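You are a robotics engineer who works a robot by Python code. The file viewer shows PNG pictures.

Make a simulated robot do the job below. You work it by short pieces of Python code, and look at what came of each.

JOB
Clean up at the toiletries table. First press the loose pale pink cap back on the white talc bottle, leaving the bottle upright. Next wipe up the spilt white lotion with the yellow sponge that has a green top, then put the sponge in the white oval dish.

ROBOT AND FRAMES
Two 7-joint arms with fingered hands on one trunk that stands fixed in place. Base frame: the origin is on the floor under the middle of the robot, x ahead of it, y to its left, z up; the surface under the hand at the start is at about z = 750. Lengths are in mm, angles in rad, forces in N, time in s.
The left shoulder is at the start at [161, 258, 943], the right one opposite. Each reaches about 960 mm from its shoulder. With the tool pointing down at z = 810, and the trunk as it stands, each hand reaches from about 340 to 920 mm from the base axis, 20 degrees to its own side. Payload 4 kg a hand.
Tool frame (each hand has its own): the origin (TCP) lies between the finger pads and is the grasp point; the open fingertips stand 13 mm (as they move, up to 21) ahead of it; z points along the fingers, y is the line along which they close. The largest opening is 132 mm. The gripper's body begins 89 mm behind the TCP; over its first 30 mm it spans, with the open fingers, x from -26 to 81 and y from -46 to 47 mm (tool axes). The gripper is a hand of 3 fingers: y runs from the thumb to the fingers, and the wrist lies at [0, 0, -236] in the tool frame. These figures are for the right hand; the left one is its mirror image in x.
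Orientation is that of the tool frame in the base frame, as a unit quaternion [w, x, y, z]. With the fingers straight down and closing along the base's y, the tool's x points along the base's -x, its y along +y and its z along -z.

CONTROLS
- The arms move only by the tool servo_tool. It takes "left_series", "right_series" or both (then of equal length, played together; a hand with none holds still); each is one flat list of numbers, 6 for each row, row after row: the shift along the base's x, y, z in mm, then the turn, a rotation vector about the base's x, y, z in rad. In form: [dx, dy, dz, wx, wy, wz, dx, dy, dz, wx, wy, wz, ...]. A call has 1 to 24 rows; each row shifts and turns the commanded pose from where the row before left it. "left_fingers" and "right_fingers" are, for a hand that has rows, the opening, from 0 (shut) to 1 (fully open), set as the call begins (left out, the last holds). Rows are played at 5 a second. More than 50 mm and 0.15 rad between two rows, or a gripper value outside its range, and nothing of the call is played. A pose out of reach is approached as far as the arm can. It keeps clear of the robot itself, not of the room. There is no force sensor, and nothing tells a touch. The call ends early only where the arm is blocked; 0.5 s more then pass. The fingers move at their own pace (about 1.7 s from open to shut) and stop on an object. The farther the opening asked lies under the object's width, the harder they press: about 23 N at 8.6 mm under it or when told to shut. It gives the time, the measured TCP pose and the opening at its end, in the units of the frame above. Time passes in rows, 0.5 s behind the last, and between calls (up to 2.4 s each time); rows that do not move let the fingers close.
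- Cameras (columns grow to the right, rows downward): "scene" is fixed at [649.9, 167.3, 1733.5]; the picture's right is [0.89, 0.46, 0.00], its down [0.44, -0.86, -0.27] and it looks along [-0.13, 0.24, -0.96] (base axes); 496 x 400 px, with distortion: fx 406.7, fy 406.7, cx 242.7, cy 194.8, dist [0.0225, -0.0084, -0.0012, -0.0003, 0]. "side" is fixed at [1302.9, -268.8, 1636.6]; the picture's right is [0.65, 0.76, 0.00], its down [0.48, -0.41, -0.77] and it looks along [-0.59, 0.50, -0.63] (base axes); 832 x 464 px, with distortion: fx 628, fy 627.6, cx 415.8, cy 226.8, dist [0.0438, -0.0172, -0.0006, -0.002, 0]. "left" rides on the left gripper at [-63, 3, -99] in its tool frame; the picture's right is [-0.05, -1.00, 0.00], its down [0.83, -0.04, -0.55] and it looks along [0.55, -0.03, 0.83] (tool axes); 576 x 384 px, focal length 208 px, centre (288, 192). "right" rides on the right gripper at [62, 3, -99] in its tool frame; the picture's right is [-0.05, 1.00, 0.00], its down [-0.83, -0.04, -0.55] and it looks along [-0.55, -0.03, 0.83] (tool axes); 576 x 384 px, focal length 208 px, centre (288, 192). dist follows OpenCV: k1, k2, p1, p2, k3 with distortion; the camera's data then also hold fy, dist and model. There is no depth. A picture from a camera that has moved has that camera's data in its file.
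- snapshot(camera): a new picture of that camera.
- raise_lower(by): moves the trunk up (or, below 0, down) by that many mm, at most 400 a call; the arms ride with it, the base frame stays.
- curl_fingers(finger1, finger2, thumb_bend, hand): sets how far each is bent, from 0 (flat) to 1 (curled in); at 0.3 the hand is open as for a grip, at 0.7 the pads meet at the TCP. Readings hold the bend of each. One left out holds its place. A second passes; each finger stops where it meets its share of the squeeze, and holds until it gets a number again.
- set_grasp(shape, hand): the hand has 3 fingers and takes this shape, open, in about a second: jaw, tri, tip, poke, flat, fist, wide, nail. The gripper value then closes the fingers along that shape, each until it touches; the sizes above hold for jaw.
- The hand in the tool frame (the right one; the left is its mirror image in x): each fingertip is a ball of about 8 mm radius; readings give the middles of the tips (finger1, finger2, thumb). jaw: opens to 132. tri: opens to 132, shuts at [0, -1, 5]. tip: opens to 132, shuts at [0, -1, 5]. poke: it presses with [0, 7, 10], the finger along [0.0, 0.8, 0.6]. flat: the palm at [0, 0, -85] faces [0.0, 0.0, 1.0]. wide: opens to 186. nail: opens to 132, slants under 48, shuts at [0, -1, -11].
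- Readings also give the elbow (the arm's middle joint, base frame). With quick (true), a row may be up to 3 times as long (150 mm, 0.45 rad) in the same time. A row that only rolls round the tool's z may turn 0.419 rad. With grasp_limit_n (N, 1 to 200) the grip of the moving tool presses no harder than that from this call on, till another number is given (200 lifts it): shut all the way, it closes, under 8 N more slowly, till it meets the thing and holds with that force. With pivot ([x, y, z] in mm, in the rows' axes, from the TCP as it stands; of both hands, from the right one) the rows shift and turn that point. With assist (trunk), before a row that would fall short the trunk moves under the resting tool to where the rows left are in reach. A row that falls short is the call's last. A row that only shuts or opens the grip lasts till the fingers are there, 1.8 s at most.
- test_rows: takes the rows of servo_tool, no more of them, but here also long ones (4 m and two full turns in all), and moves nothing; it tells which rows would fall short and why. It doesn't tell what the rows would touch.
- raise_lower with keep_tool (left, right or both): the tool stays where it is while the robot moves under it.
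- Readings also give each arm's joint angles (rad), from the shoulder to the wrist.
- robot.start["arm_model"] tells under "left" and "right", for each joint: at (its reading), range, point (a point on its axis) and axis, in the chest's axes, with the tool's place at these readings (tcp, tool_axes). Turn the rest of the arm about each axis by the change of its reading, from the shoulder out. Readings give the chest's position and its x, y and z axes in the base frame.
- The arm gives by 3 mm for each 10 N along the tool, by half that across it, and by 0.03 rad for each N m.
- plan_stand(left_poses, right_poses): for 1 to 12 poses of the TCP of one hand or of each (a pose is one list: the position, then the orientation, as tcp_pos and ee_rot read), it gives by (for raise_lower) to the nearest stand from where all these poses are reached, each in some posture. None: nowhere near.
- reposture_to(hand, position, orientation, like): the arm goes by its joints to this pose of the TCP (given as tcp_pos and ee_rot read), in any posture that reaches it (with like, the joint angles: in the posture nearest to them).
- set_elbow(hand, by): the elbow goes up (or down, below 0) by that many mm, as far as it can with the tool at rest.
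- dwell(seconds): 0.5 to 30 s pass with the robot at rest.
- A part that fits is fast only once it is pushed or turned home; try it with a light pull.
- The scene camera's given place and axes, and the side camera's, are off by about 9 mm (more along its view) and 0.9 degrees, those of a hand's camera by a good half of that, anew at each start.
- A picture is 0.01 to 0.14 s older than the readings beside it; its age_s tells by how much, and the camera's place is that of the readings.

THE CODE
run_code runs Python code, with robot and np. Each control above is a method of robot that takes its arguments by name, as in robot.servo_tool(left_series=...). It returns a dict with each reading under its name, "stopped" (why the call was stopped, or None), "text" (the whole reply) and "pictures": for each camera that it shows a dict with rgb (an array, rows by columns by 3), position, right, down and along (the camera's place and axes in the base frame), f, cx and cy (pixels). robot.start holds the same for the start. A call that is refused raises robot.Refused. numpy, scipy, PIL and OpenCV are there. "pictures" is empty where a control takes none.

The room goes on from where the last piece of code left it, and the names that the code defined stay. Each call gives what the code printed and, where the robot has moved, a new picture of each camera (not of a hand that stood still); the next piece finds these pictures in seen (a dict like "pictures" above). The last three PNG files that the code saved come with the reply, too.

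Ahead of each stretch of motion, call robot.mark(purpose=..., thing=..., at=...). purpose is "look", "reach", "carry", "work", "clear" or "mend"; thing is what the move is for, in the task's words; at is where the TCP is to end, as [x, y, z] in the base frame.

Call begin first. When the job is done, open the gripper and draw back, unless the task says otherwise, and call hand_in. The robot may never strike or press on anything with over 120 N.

Request:
begin()

```text
The code runs in /workdir/runs/start0.
clock: 0.0
left_tcp_pos: [422.2, 550.4, 1065.3]
left_ee_rot: [-0.001, 0.0, 1.0, -0.001]
left_gripper_width: 131.9
left_shape: jaw
left_bend: [0.3, 0.3, 0.3]
left_fingertips: [[-12.3, 74.4, 4.8], [12.3, 73.7, 5.6], [-0.6, -75.5, 3.6]]
left_joint angles: [1.033, 2.206, -0.159, 1.515, -1.007, 2.016, -1.726]
left_elbow: [82.8, 535.0, 1127.4]
right_tcp_pos: [559.2, 80.0, 1033.2]
right_ee_rot: [0.0, 0.0, 1.0, -0.001]
right_gripper_width: 132.1
right_shape: jaw
right_bend: [0.3, 0.3, 0.3]
right_fingertips: [[11.8, 74.0, 4.4], [-11.9, 73.2, 4.5], [-1.0, -74.9, 3.6]]
right_joint angles: [2.499, 0.075, -1.168, 1.466, 2.009, -2.011, 0.01]
right_elbow: [461.4, -255.9, 1098.1]
trunk travel left (down, up): [-25.0, 437.0]
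chest position: [131.7, 2.6, 959.6]
chest axes: [[0.8833, -0.0011, -0.4688], [0.0, 1.0, -0.0023], [0.4688, 0.002, 0.8833]]
at 0 s; pictures: scene, right, left, side
```

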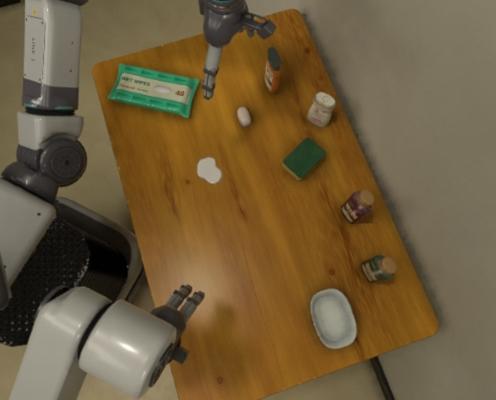

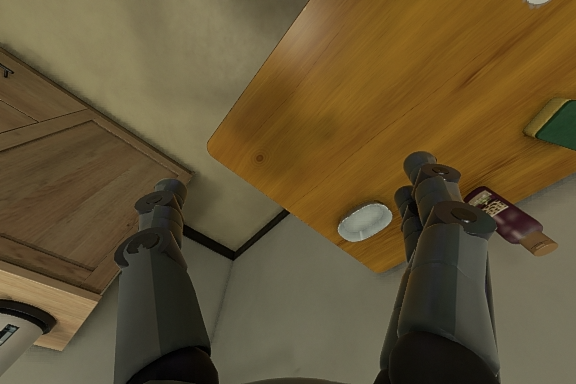

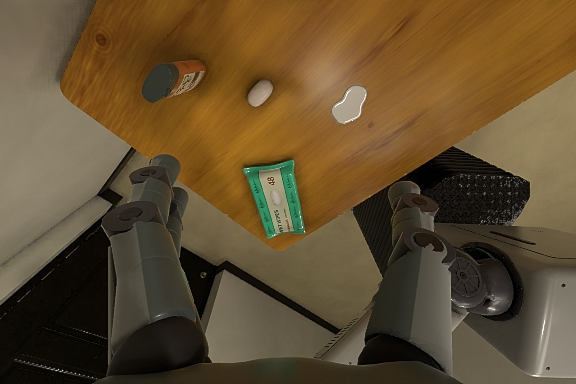

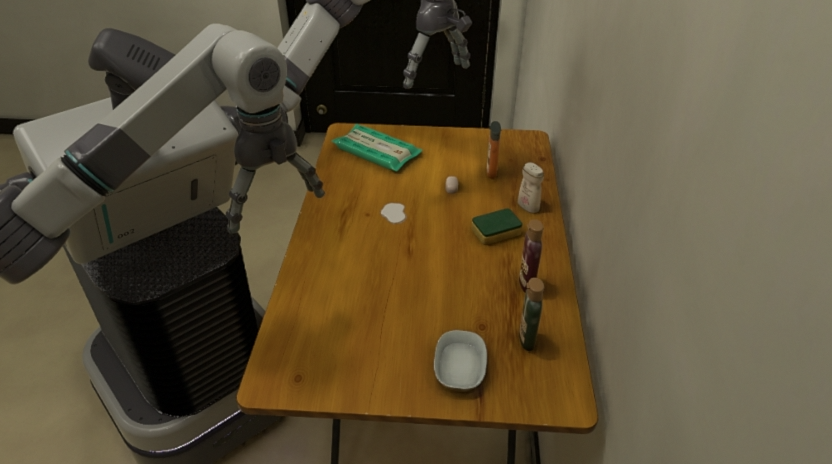

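```python
import numpy as np, cv2
from PIL import Image
S=robot.start
print(S.keys())
for k,p in S['pictures'].items():
    print(k,{a:(b if a!='rgb' else b.shape) for a,b in p.items()})
print(S['arm_model'])
def crop(p,box,s,name):
    im=Image.fromarray(np.asarray(p['rgb']).astype(np.uint8)).crop(box)
    im=im.resize((im.width*s,im.height*s),Image.BICUBIC); im.save(name)
P=S['pictures']
crop(P['scene'],(180,20,400,240),5,'a.png')
crop(P['side'],(360,100,580,270),6,'b.png')
crop(P['left'],(120,20,400,250),4,'c.png')
```

```text
dict_keys(['stopped', 'text', 'clock', 'left_tcp_pos', 'left_ee_rot', 'left_gripper_width', 'left_shape', 'left_bend', 'left_fingertips', 'left_joint angles', 'left_elbow', 'right_tcp_pos', 'right_ee_rot', 'right_gripper_width', 'right_shape', 'right_bend', 'right_fingertips', 'right_joint angles', 'right_elbow', 'trunk travel left (down, up)', 'chest position', 'chest axes', 'pictures', 'arm_model'])
scene {'position': array([ 649.9,  167.3, 1733.5]), 'right': array([0.8894, 0.457 , 0.    ]), 'down': array([ 0.4395, -0.8552, -0.2747]), 'along': array([-0.1256,  0.2444, -0.9615]), 'f': 406.7, 'cx': 242.7, 'cy': 194.8, 'fy': 406.7, 'dist': array([ 0.0225, -0.0084, -0.0012, -0.0003,  0.    ]), 'model': 'radial', 'age_s': 0.12, 'rgb': (400, 496, 3)}
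right {'position': array([ 497.2,   82.8, 1132. ]), 'right': array([ 0.0523,  0.9987, -0.0015]), 'down': array([ 0.8306, -0.0427,  0.5552]), 'along': array([ 0.5544, -0.0302, -0.8317]), 'f': 207.5, 'cx': 288.0, 'cy': 192.0, 'age_s': 0.032, 'rgb': (384, 576, 3)}
left {'position': array([ 483.3,  553.3, 1163.3]), 'right': array([ 5.120e-02, -9.986e-01, -8.000e-04]), 'down': array([-0.8306, -0.0432,  0.5552]), 'along': array([-0.5545, -0.0278, -0.8317]), 'f': 207.5, 'cx': 288.0, 'cy': 192.0, 'age_s': 0.015, 'rgb': (384, 576, 3)}
side {'position': array([1302.9, -268.8, 1636.6]), 'right': array([0.6494, 0.7604, 0.    ]), 'down': array([ 0.4827, -0.4122, -0.7728]), 'along': array([-0.5876,  0.5018, -0.6347]), 'f': 628.0, 'cx': 415.8, 'cy': 226.8, 'fy': 627.6, 'dist': array([ 0.0438, -0.0172, -0.0006, -0.002 ,  0.    ]), 'model': 'radial', 'age_s': 0.062, 'rgb': (464, 832, 3)}
{'left': {'at': [1.03358, 2.2061, -0.15952, 1.51564, -1.00618, 2.01638, -1.72543], 'range': [[-1.15192, 2.96706], [-0.40143, 2.56563], [-2.56563, 2.56563], [0.03491, 2.51327], [-2.86234, 2.86234], [-2.00713, 2.00713], [-3.00197, 3.00197]], 'point': [[34.2, 182.5, -0.5], [34.2, 256.0, -0.4], [-18.0, 337.9, 30.4], [-120.6, 531.9, 127.1], [-68.5, 573.5, 230.8], [87.7, 543.9, 438.4], [113.7, 544.1, 389.9]], 'axis': [[0.0011, -1.0, -0.002], [0.5069, -0.0012, 0.862], [0.5124, -0.8038, -0.3024], [0.6038, 0.5876, -0.5387], [-0.5815, -0.1376, -0.8019], [-0.1376, 0.988, -0.0698], [-0.4729, -0.0036, 0.8811]], 'slides': [False, False, False, False, False, False, False], 'tcp': [199.5, 544.8, 230.2], 'tool_axes': [[-0.8811, -0.0001, -0.4729], [-0.0018, 1.0, 0.0032], [0.4729, 0.0036, -0.8811]]}, 'right': {'at': [2.49914, 0.07575, -1.16797, 1.46643, 2.0087, -2.01044, 0.01082], 'range': [[-1.15192, 2.96706], [-0.40143,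 2.56563], [-2.56563, 2.56563], [0.03491, 2.51327], [-2.86234, 2.86234], [-2.00713, 2.00713], [-3.00197, 3.00197]], 'point': [[34.6, -186.8, -1.3], [34.7, -260.4, -1.4], [95.1, -268.2, 80.2], [227.4, -257.5, 280.0], [221.7, -155.3, 348.6], [225.6, 74.2, 473.8], [251.6, 74.4, 425.4]], 'axis': [[0.0011, -1.0, -0.002], [0.804, 0.0021, -0.5946], [0.5929, -0.0767, 0.8016], [-0.7569, -0.3927, 0.5223], [-0.2114, 0.9035, 0.3729], [0.881, 0.0109, 0.4731], [0.473, 0.0033, -0.881]], 'slides': [False, False, False, False, False, False, False], 'tcp': [337.4, 75.0, 265.6], 'tool_axes': [[-0.881, -0.0001, -0.4731], [-0.0017, 1.0, 0.0029], [0.473, 0.0033, -0.881]]}}
at 0 s; pictures: a.png, b.png, c.png
```

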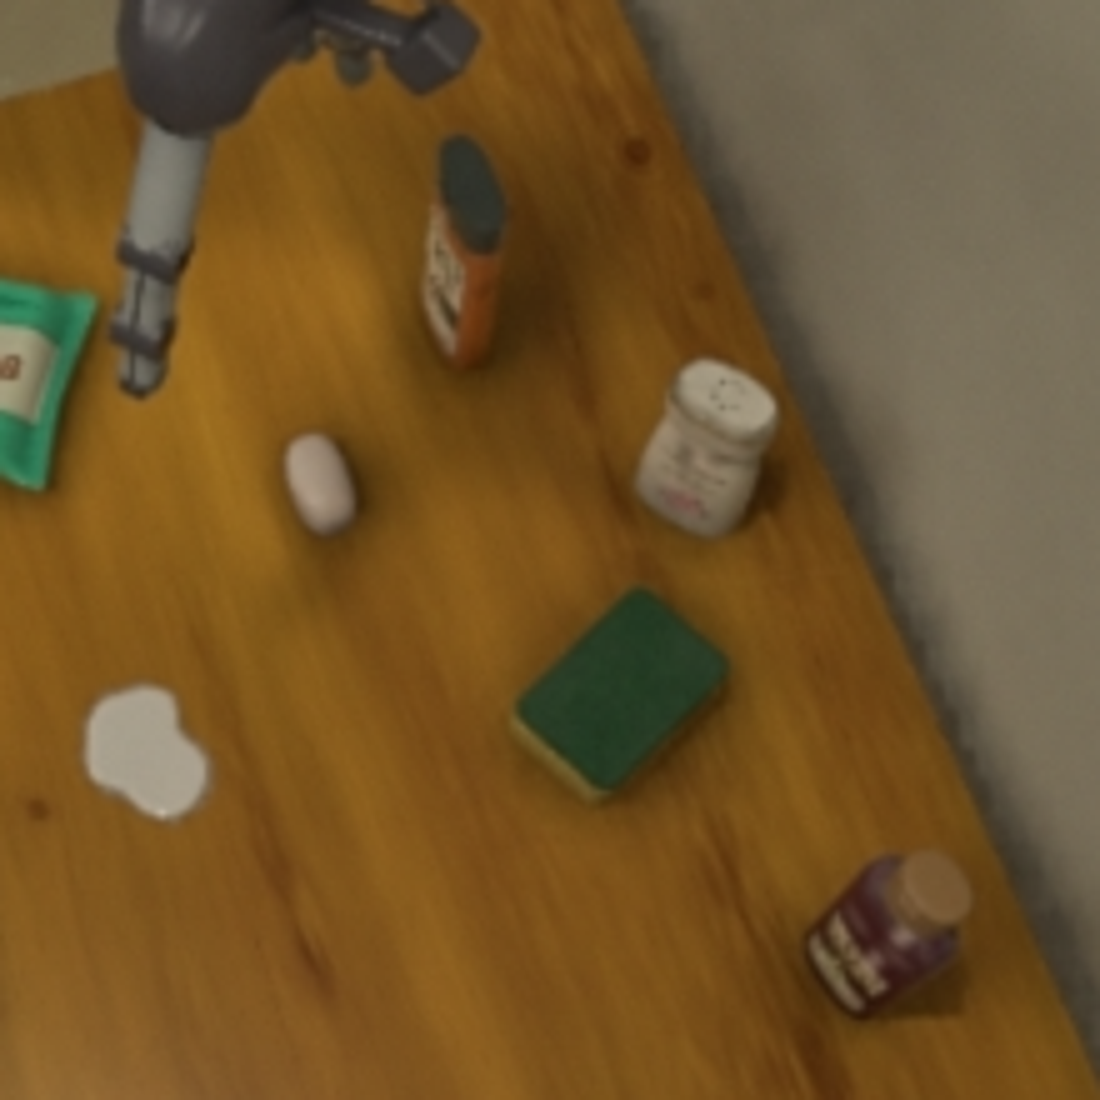

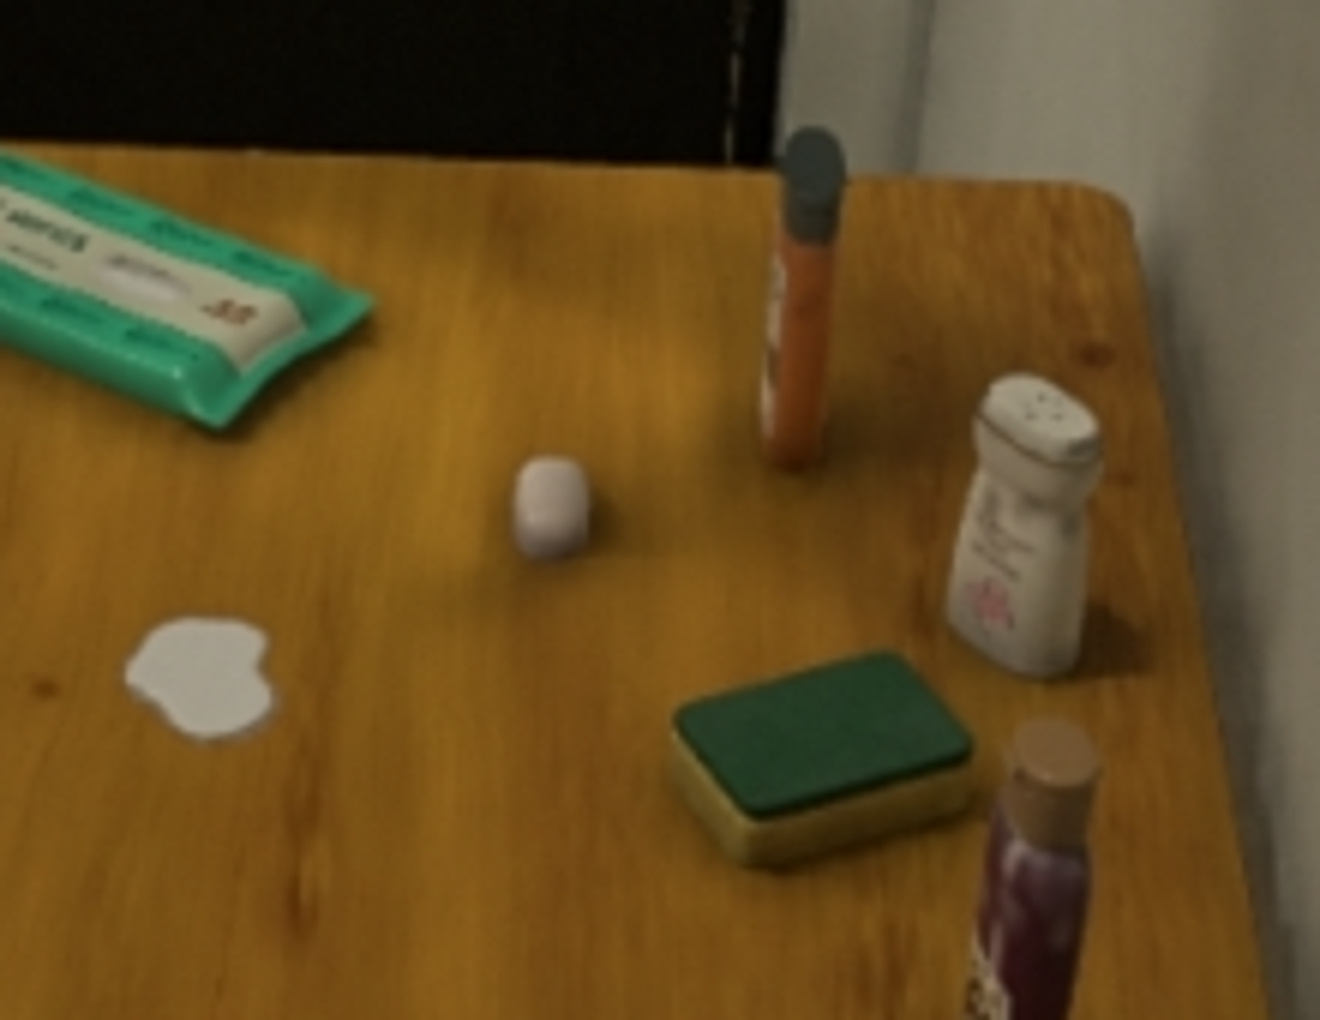

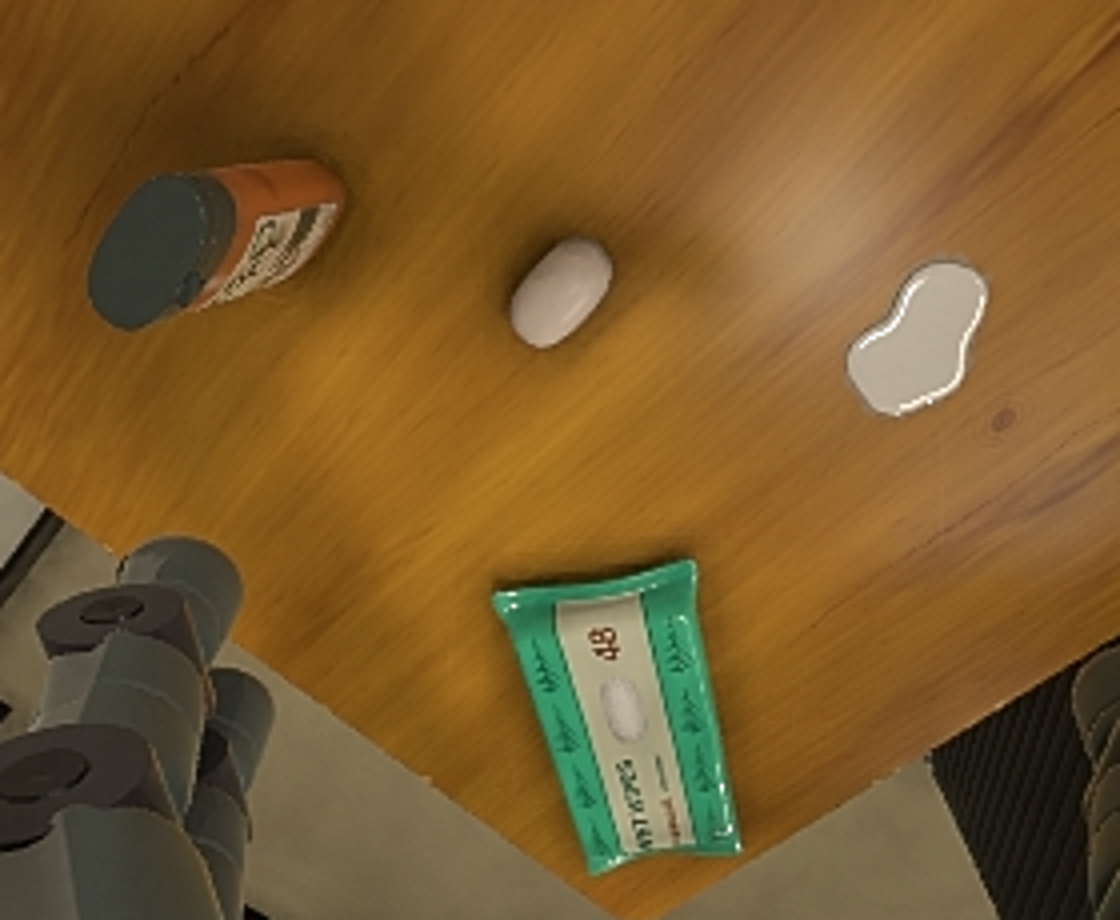

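```python
from scipy.spatial.transform import Rotation as Rot
from scipy.optimize import least_squares
def Kd(p):
    K=np.array([[p['f'],0,p['cx']],[0,p.get('fy',p['f']),p['cy']],[0,0,1.]])
    d=np.array(p['dist'],float) if 'dist' in p else np.zeros(5)
    return K,d
def Rc(p):
    M=np.array([p['right'],p['down'],p['along']],float).T
    U,_,V=np.linalg.svd(M); return U@V
def ray(p,uv):
    K,d=Kd(p)
    n=cv2.undistortPoints(np.array([[uv]],float),K,d)[0,0]
    v=Rc(p)@np.array([n[0],n[1],1.]); return np.array(p['position'],float),v/np.linalg.norm(v)
def proj(p,X):
    K,d=Kd(p); X=np.atleast_2d(np.array(X,float))
    Xc=(X-np.array(p['position']))@Rc(p)
    uv,_=cv2.projectPoints(Xc,np.zeros(3),np.zeros(3),K,d); return uv[:,0]
def onz(p,uv,z):
    o,v=ray(p,uv); return o+v*(z-o[2])/v[2]
def tri(obs):
    A=np.zeros((3,3));b=np.zeros(3);R=[ray(p,uv) for p,uv in obs]
    for o,v in R:
        M=np.eye(3)-np.outer(v,v);A+=M;b+=M@o
    X=np.linalg.solve(A,b)
    return X,[float(np.linalg.norm((np.eye(3)-np.outer(v,v))@(X-o))) for o,v in R]
np.set_printoptions(precision=1,suppress=True)
def c2(box,s,uv): return (box[0]+(uv[0]+.5)/s-.5, box[1]+(uv[1]+.5)/s-.5)
a=lambda u,v:c2((180,20),5,(u,v)); b=lambda u,v:c2((360,100),6,(u,v)); c=lambda u,v:c2((120,20),4,(u,v))
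F={'knot':[('scene',a(37,809)),('side',b(45,688)),('left',c(1003,420))],
'knot2':[('scene',a(636,152)),('side',b(1095,353))],
'cap':[('scene',a(320,483)),('side',b(552,505)),('left',c(561,292))],
'talctop':[('scene',a(728,394)),('side',b(1044,406))],
'orange':[('scene',a(472,187)),('side',b(814,163)),('left',c(148,252))],
'spill':[('scene',a(145,752)),('side',b(204,677)),('left',c(915,342))],
'wipes1':[('scene',a(93,297)),('side',b(374,303)),('left',c(494,596))],
'wipes2':[('scene',a(44,487)),('side',b(219,428)),('left',c(694,561))],
'sp1':[('scene',a(640,585)),('side',b(890,648))],
'sp2':[('scene',a(732,668)),('side',b(978,750))],
'sp3':[('scene',a(605,795)),('side',b(752,820))],
'sp4':[('scene',a(512,712)),('side',b(669,715))],
'purple':[('scene',a(937,887)),('side',b(1055,752))],
'dish':[('scene',(333,318)),('side',(461,359)),('right',(364,221))],
'knot3':[('scene',(220,380)),('side',(298,378)),('right',(259,158))],
}
for k,o in F.items():
    X,e=tri([(P[n],uv) for n,uv in o]); print(k,X,np.array(e),[onz(P[n],uv,750)[:2] for n,uv in o])
crop(P['scene'],(200,230,460,400),5,'a.png')
crop(P['side'],(230,250,630,464),3,'b.png')
crop(P['right'],(200,0,576,290),3,'c.png')
```

```text
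knot [374.7 383.  745.6] [4.2 4.4 1.2] [array([379.6, 384.1]), array([375.7, 377.1]), array([375.3, 385.8])]
knot2 [485.9 862.7 752.9] [7.1 7.1] [array([488.7, 872.1]), array([482.3, 857.3])]
cap [423.7 601.5 759.5] [6.2 5.1 1.2] [array([424.3, 611.6]), array([413.3, 605.2]), array([421.7, 601.6])]
talctop [598.  683.8 861.7] [7.6 7.6] [array([595.7, 758.5]), array([495. , 810.3])]
orange [446.7 713.2 884.2] [8.5 4.9 3.7] [array([417.1, 810.4]), array([293.9, 880.9]), array([428.4, 784. ])]
spill [408.6 434.4 745.4] [4.9 5.1 1.1] [array([413.7, 436.1]), array([409.6, 427.2]), array([408.8, 436.7])]
wipes1 [268.7 641.4 762.5] [5.8 4.9 2.9] [array([263.3, 654. ]), array([252.4, 649.4]), array([265.1, 642.5])]
wipes2 [296.4 533.5 759.9] [5.5 5.2 0.4] [array([295. , 542.4]), array([283.2, 537.4]), array([292.1, 532.7])]
sp1 [598.  612.2 784.9] [7.6 7.6] [array([600.2, 635.9]), array([567.1, 639.4])]
sp2 [657.8 593.8 782.7] [7.1 7.1] [array([662. , 615.3]), array([631.1, 618.6])]
sp3 [629.9 506.5 779. ] [6.4 6.4] [array([632.8, 522.6]), array([604.9, 525.9])]
sp4 [570.3 523.8 781.2] [6.5 6.5] [array([571.3, 541.5]), array([541.4, 545.8])]
purple [771.5 483.3 911.6] [8.3 8.3] [array([801.3, 554.5]), array([650.4, 639.4])]
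dish [831.2 243.1 771.4] [8.1 5.3 3.8] [array([842.4, 249.2]), array([814.3, 253.7]), array([846.3, 249.6])]
knot3 [667.9  14.1 753.9] [4.2 3.5 2.7] [array([672.2,  13.9]), array([661.8,  13.4]), array([667.4,  15.4])]
at 0 s; pictures: a.png, b.png, c.png
```

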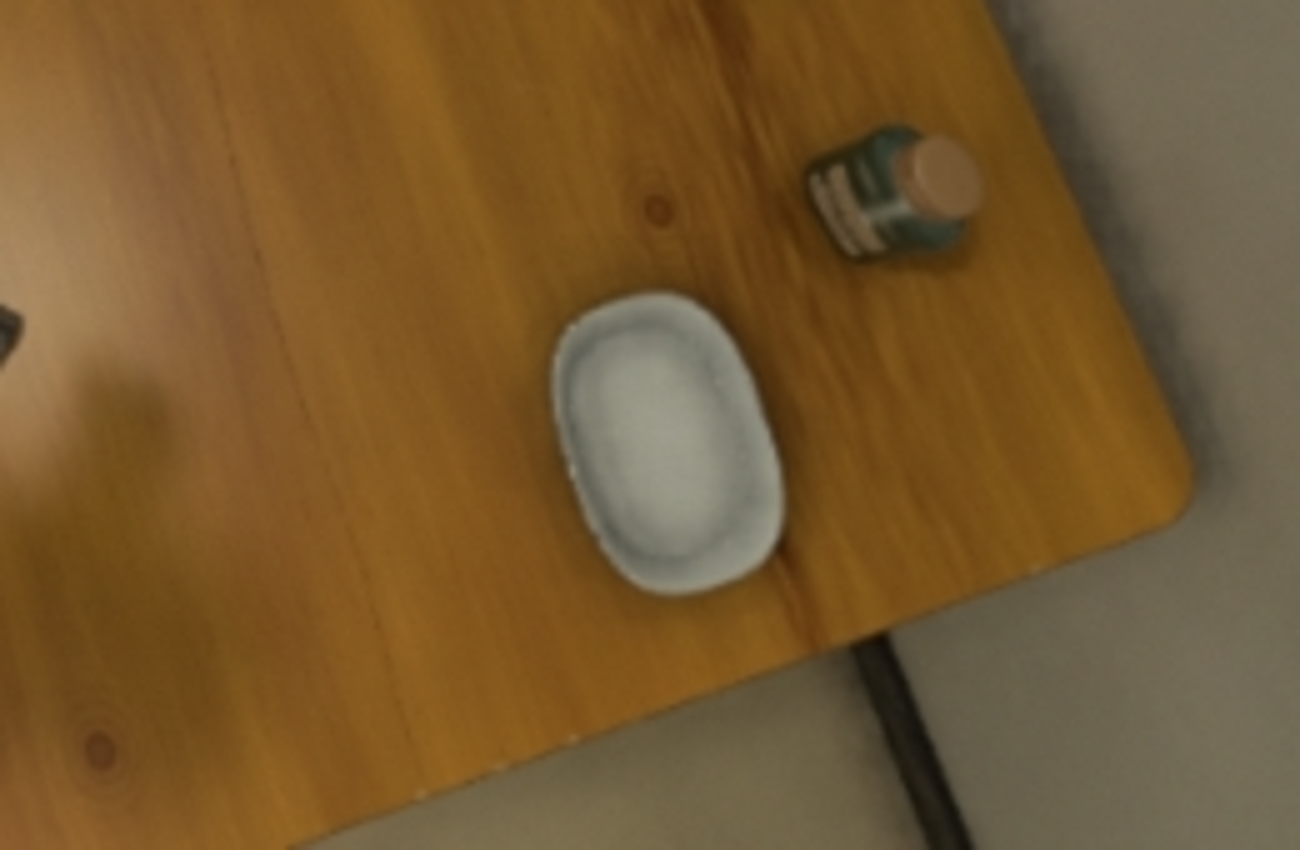

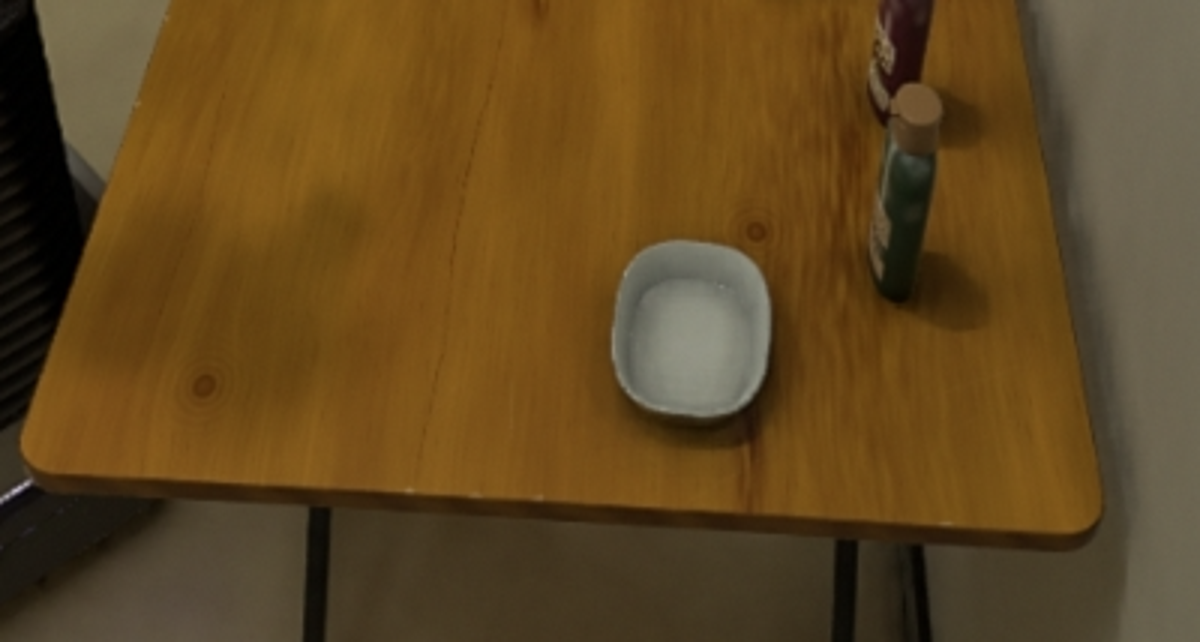

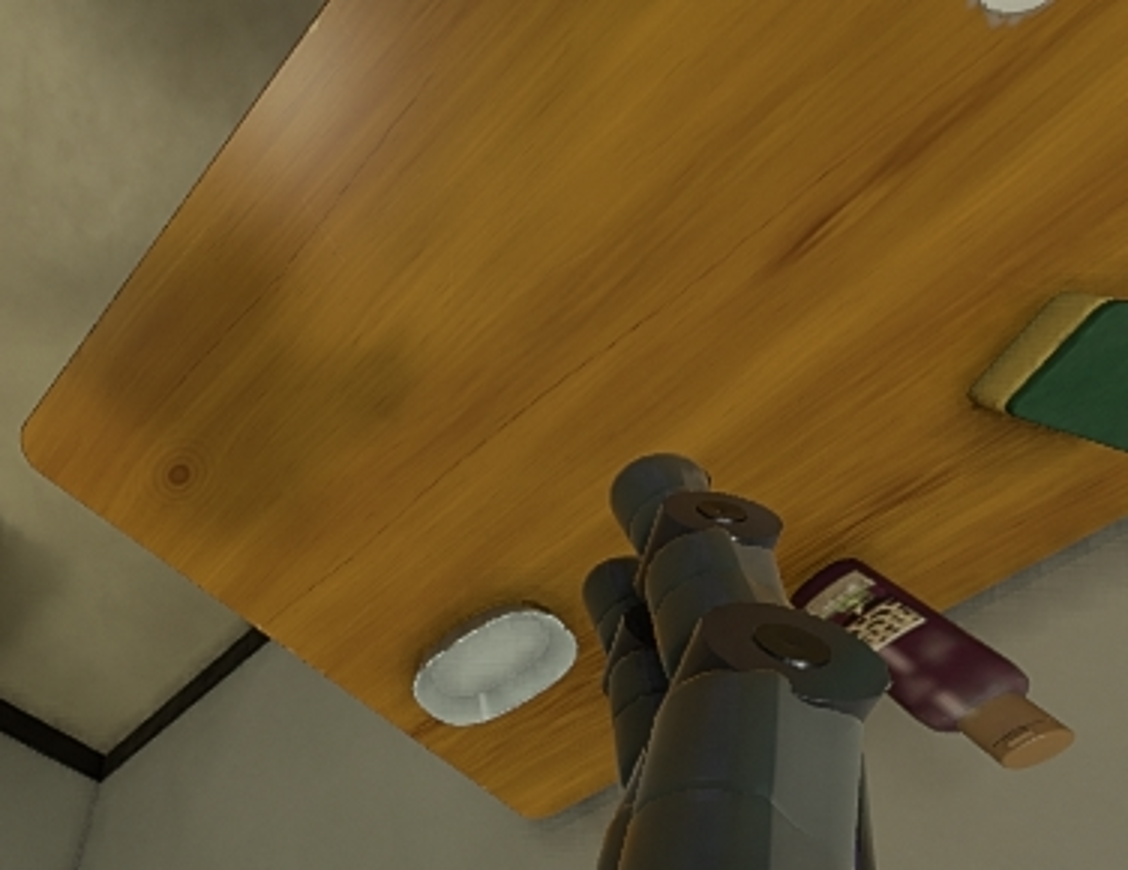

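```python
def qR(q): return Rot.from_quat([q[1],q[2],q[3],q[0]]).as_matrix()
def tips(r,h):
    return np.array(r[h+'_tcp_pos'])+np.array(r[h+'_fingertips'])@qR(r[h+'_ee_rot']).T
def ov(p,box,s,pts=None,name=None,lines=None,gain=1.0,grid=0):
    im=np.asarray(p['rgb']).astype(np.float32)[box[1]:box[3],box[0]:box[2]]
    im=np.clip(cv2.resize(im,None,fx=s,fy=s,interpolation=cv2.INTER_CUBIC)*gain,0,255).astype(np.uint8).copy()
    f=lambda uv:((np.array(uv)-np.array(box[:2])+.5)*s-.5)
    if pts is not None and len(pts):
        for uv in proj(p,pts):
            u,v=f(uv); cv2.drawMarker(im,(int(round(u)),int(round(v))),(255,0,0),cv2.MARKER_CROSS,9,1)
    if lines is not None:
        for L in lines:
            q=np.array([f(uv) for uv in proj(p,L)])
            cv2.polylines(im,[(q*16).astype(np.int32)],False,(0,255,255),1,cv2.LINE_AA,4)
    if name: Image.fromarray(im).save(name)
    return im
TL=tips(S,'left');TR=tips(S,'right')
print(TL,TR)
for n in ['scene','side']: print(n,proj(P[n],TL),proj(P[n],TR))
T=np.vstack([TL,TR])
i1=ov(P['scene'],(180,0,300,110),6,T,gain=1.6);i2=ov(P['scene'],(120,270,220,380),6,T,gain=1.6)
Image.fromarray(np.hstack([i1,i2])).save('a.png')
i1=ov(P['side'],(390,0,490,100),6,T,gain=1.6);i2=ov(P['side'],(215,145,335,245),6,T,gain=1.6)
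Image.fromarray(np.hstack([i1,i2])).save('b.png')
i1=ov(P['left'],(90,130,490,330),3,TL,gain=1.6);i2=ov(P['right'],(90,130,490,330),3,TR,gain=1.6)
Image.fromarray(np.vstack([i1,i2])).save('c.png')
```

```text
[[ 434.5  624.8 1060.3]
 [ 409.9  624.1 1059.6]
 [ 422.8  474.9 1061.8]] [[ 547.4  154.  1028.7]
 [ 571.1  153.2 1028.6]
 [ 560.2    5.1 1029.7]]
scene [[251.8  38.4]
 [240.3  33.9]
 [209.3  97.8]] [[185.1 289.5]
 [197.2 296.6]
 [145.7 379.1]]
side [[470.7  64.1]
 [462.3  60.7]
 [412.7  82.8]] [[313.6 185.1]
 [321.3 191.7]
 [235.4 225.2]]
at 0 s; pictures: a.png, b.png, c.png
```

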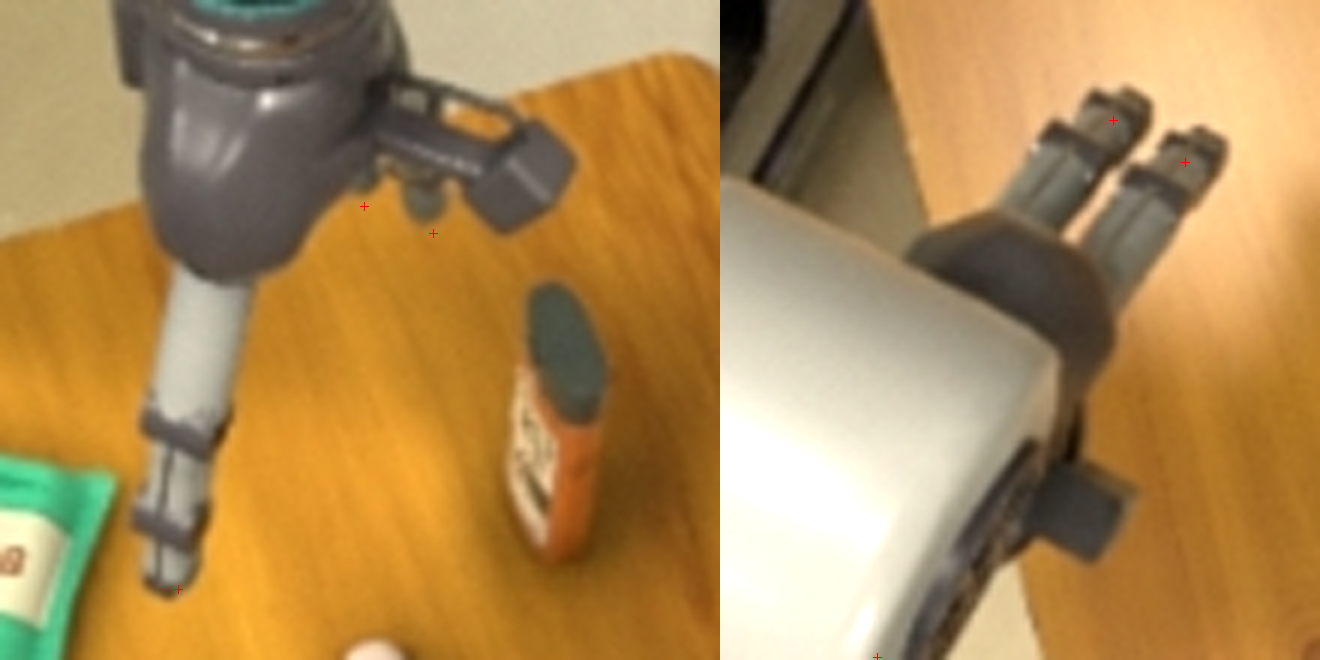

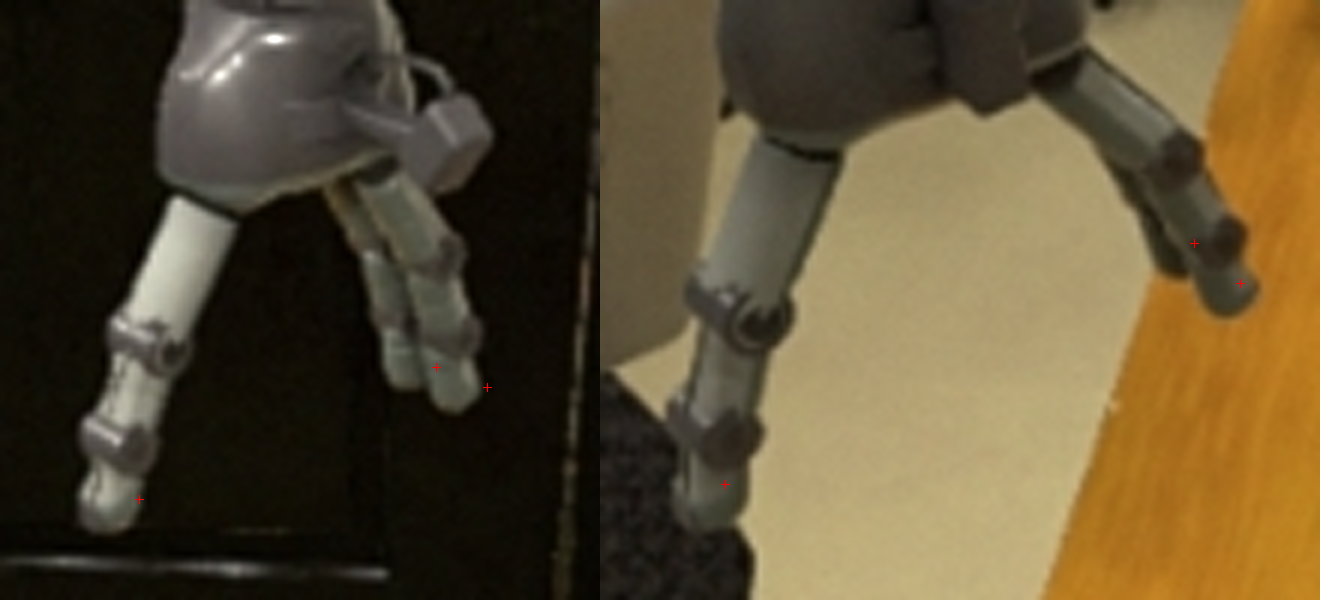

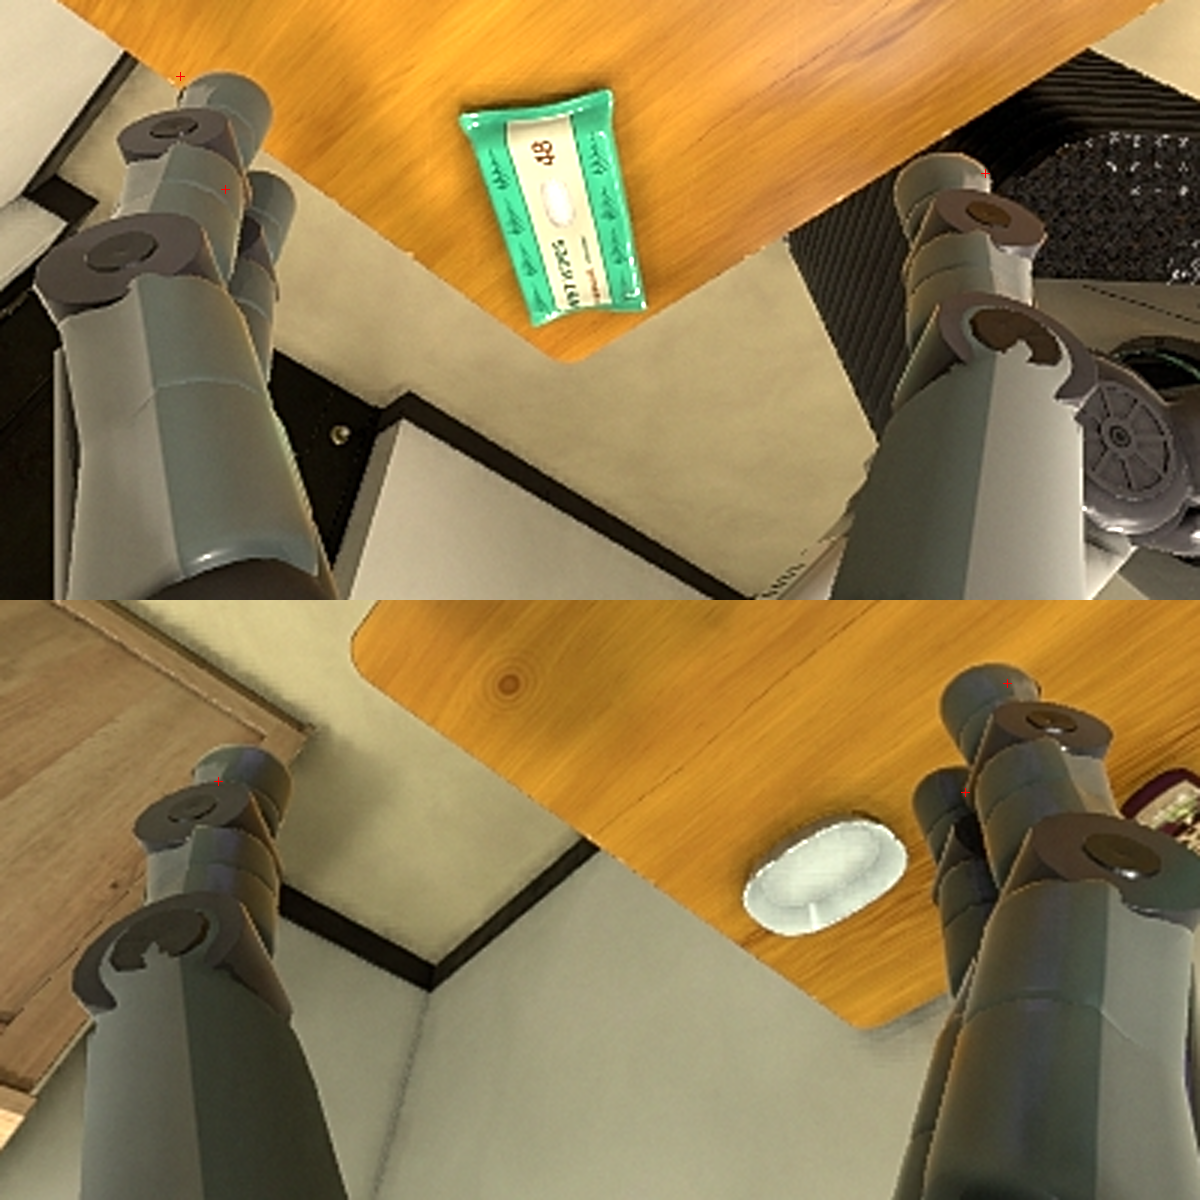

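```python
# views: name -> (camera, picture, tool pose or None)
V={}
def addview(name,cam,p,r=None):
    V[name]=dict(cam=cam,p=p,pose=None if r is None else (np.array(r[cam+'_tcp_pos']),qR(r[cam+'_ee_rot'])))
addview('scene','scene',P['scene']);addview('side','side',P['side']);addview('left','left',P['left'],S);addview('right','right',P['right'],S)
CAL={k:np.zeros(6) for k in ['scene','side','left','right']}
def cor(p,cam,cal=None):
    x=(cal or CAL)[cam]; R=Rc(p); q=dict(p)
    q['position']=np.array(p['position'])+R@x[:3]
    R2=R@Rot.from_rotvec(x[3:]).as_matrix()
    q['right'],q['down'],q['along']=R2.T; return q
def fproj(p,X):
    Xc=(np.atleast_2d(X)-p['position'])@np.array([p['right'],p['down'],p['along']]).T
    x=Xc[:,0]/Xc[:,2];y=Xc[:,1]/Xc[:,2]
    if 'dist' in p:
        k1,k2,p1,p2,k3=p['dist'];r2=x*x+y*y;g=1+k1*r2+k2*r2*r2
        x,y=x*g+2*p1*x*y+p2*(r2+2*x*x),y*g+p1*(r2+2*y*y)+2*p2*x*y
    return np.stack([p['f']*x+p['cx'],p.get('fy',p['f'])*y+p['cy']],1)
s5=lambda u,v:c2((200,230),5,(u,v)); s3=lambda u,v:c2((230,250),3,(u,v)); r3=lambda u,v:c2((200,0),3,(u,v))
F['knot3']=[('scene',s5(100,750)),('side',s3(205,385)),('right',r3(179,474))]
F['knot4']=[('scene',s5(658,211)),('side',s3(756,232))]
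F['knot5']=[('scene',a(704,291)),('side',b(1120,478))]
F['green']=[('scene',s5(946,177)),('side',s3(917,104))]
F['purple'].append(('right',r3(1037,747)))
F['knot2'].append(('left',(101,40)))
F.pop('dish',None)
plane=['knot','knot2','knot3','knot4','knot5','spill']
KN=[('side',TL[0],c2((390,0),6,(453,386)),1),('side',TL[1],c2((390,0),6,(406,365)),1),('side',TL[2],c2((390,0),6,(107,503)),1),
('side',TR[0],c2((215,145),6,(1178-600,250)),1.5),('side',TR[1],c2((215,145),6,(1228-600,287)),1),('side',TR[2],c2((215,145),6,(110,497)),1),
('scene',TL[0],c2((180,0),6,(424,203)),1),('scene',TL[2],c2((180,0),6,(172,570)),1.5),
('left',TL[0],c2((90,130),3,(226,113)),3),('left',TL[1],c2((90,130),3,(258,206)),3),('left',TL[2],c2((90,130),3,(942,196)),3),
('right',TR[0],c2((90,130),3,(990,108)),3),('right',TR[1],c2((90,130),3,(948,202)),3),('right',TR[2],c2((90,130),3,(243,187)),3)]
SIG={}
def bundle(verbose=True):
    global CAL,PTS,ZT
    names=list(F); cams=list(CAL)
    X0=[tri([(cor(V[n]['p'],V[n]['cam']),uv) for n,uv in F[k]])[0] for k in names]
    x0=np.concatenate([np.concatenate([CAL[k] for k in cams]),[750.],np.ravel(X0)])
    def res(x,det=False):
        cal={k:x[6*i:6*i+6] for i,k in enumerate(cams)}; zt=x[24]; X=x[25:].reshape(-1,3)
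        Q={n:cor(v['p'],v['cam'],cal) for n,v in V.items()}
        r=[];D=[]
        for k,Xk in zip(names,X):
            for n,uv in F[k]:
                e=fproj(Q[n],Xk)[0]-uv; r+=list(e/SIG.get(k,0.6)); D.append((k,n,e))
            if k in plane: r.append((Xk[2]-zt)/0.5)
        for n,Xk,uv,s in KN:
            e=fproj(Q[n],Xk)[0]-uv; r+=list(e/s); D.append(('tip',n,e))
        for k in cams:
            g=1 if k in('scene','side') else .6
            r+=list(cal[k]/(g*np.array([6,6,10,.011,.011,.011])))
        r.append((zt-750)/4)
        return D if det else np.array(r)
    s=least_squares(res,x0,loss='soft_l1',f_scale=2,x_scale='jac')
    CAL={k:s.x[6*i:6*i+6] for i,k in enumerate(cams)};ZT=s.x[24];PTS=dict(zip(names,s.x[25:].reshape(-1,3)))
    if verbose:
        for k in cams: print(k,CAL[k][:3],np.degrees(CAL[k][3:]).round(2))
        print('ZT',ZT)
        for k in names: print(k,PTS[k])
        print([(k,n,e) for k,n,e in res(s.x,True) if np.linalg.norm(e)>1.0])
for k in ['sp1','sp2','sp3','sp4','orange','cap','spill','wipes1','wipes2']: SIG[k]=1.0
bundle()
def ortho(p,z,x0,x1,y0,y1,s,gain=1.3):
    xs=np.arange(x0,x1,1/s);ys=np.arange(y1,y0,-1/s)
    G=np.stack(list(np.meshgrid(xs,ys))+[np.full((len(ys),len(xs)),z)],-1)
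    uv=fproj(p,G.reshape(-1,3)).reshape(len(ys),len(xs),2).astype(np.float32)
    return np.clip(cv2.remap(np.asarray(p['rgb']).astype(np.float32),uv[...,0],uv[...,1],cv2.INTER_CUBIC)*gain,0,255).astype(np.uint8)
Q={n:cor(v['p'],v['cam']) for n,v in V.items()}
Image.fromarray(np.vstack([np.hstack([ortho(Q[n],ZT,100,1100,-100,1000,.6) for n in nn]) for nn in (['scene','side'],['left','right'])])).save('a.png')
```

```text
scene [-1.4  2.5 14.4] [-0.1 -0.   0.8]
side [-0.2 -4.5 -9.5] [-0.2  0.3  0.5]
left [  0.2  -4.2 -12.7] [-0.1 -0.   0.1]
right [-0.6 -2.1 -6.4] [-0.  -0.1 -0.1]
ZT 749.747013439338
knot [382.  382.2 749.8]
knot2 [496.  860.9 749.8]
cap [431.3 601.5 758.6]
talctop [605.1 682.  859. ]
orange [455.1 714.7 882.4]
spill [416.2 433.4 749.7]
wipes1 [276.7 642.4 762.8]
wipes2 [304.1 533.5 762. ]
sp1 [603.7 611.1 781.8]
sp2 [662.7 592.9 778.6]
sp3 [633.7 506.1 775.6]
sp4 [574.9 523.4 778.8]
purple [774.4 482.5 907.1]
knot3 [663.9  14.3 749.8]
knot4 [792.1 336.6 749.7]
knot5 [563.2 797.8 749.8]
green [868.  375.4 893. ]
[('tip', 'side', array([-1.1,  0.4])), ('tip', 'left', array([-1.5, -1.7])), ('tip', 'left', array([ 1.7, -1.4])), ('tip', 'right', array([-0.2, -2.7])), ('tip', 'right', array([1.1, 0. ])), ('tip', 'right', array([-0.9,  1.2]))]
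at 0 s; pictures: a.png
```

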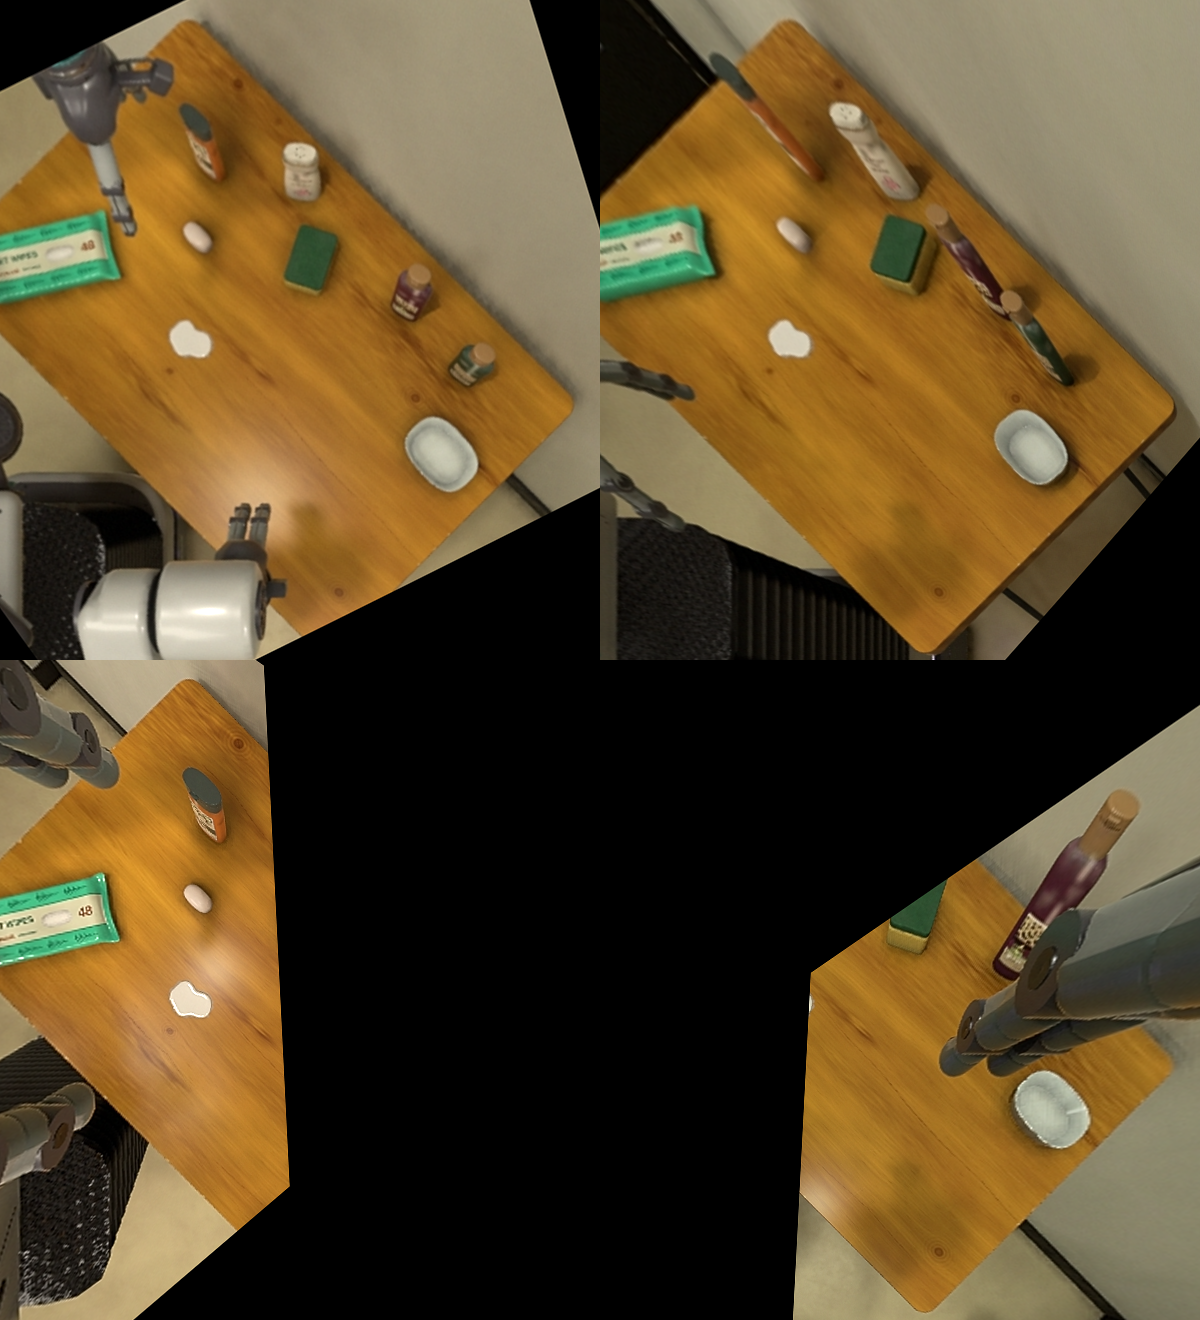

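```python
def og(p,z,cx,cy,h,s,gain=1.4,step=10,lines=None):
    im=ortho(p,z,cx-h,cx+h,cy-h,cy+h,s,gain).copy()
    if step:
      for t in np.arange(-h,h+1,step):
        for u in np.arange(-h,h+1,step):
            cv2.circle(im,(int((t+h)*s),int((u+h)*s)),1,(0,0,255) if (t or u) else (255,0,0),-1)
    if lines is not None:
        for L in lines:
            L=np.array(L);q=np.stack([(L[:,0]-cx+h)*s,(cy+h-L[:,1])*s],1)
            cv2.polylines(im,[(q*16).astype(np.int32)],False,(0,255,255),1,cv2.LINE_AA,4)
    return im
Image.fromarray(np.vstack([np.hstack([og(Q[n],758,431,601,40,5) for n in ['scene','side','left']]),
 np.hstack([og(Q[n],859,605,682,40,5) for n in ['scene','side']]+[og(Q['side'],750,605,682,40,5)])])).save('a.png')
ov(P['side'],(500,145,560,225),14,name='b.png',gain=1.5)
for uv in [(375,360),(391,398),(380,360),(396,398)]:
    print([ (onz(Q['scene'],uv,z)[:2].sum()).round() for z in (0,80)])
for uv in [(236,253),(285,212)]:
    print([ (onz(Q['right'],uv,z)[:2].sum()).round() for z in (0,80)])
for uv in [(133,148),(100,195)]:
    print([ (onz(Q['left'],uv,z)[:2].sum()).round() for z in (0,80)])
for uv in [(538,435),(541,460)]:
    print([ (onz(Q['side'],uv,z)[:2].sum()).round() for z in (0,80)])
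```

```text
[np.float64(1419.0), np.float64(1391.0)]
[np.float64(1423.0), np.float64(1395.0)]
[np.float64(1445.0), np.float64(1416.0)]
[np.float64(1448.0), np.float64(1419.0)]
[np.float64(1414.0), np.float64(1354.0)]
[np.float64(1428.0), np.float64(1368.0)]
[np.float64(1430.0), np.float64(1404.0)]
[np.float64(1422.0), np.float64(1397.0)]
[np.float64(1432.0), np.float64(1413.0)]
[np.float64(1435.0), np.float64(1415.0)]
at 0 s; pictures: a.png, b.png
```

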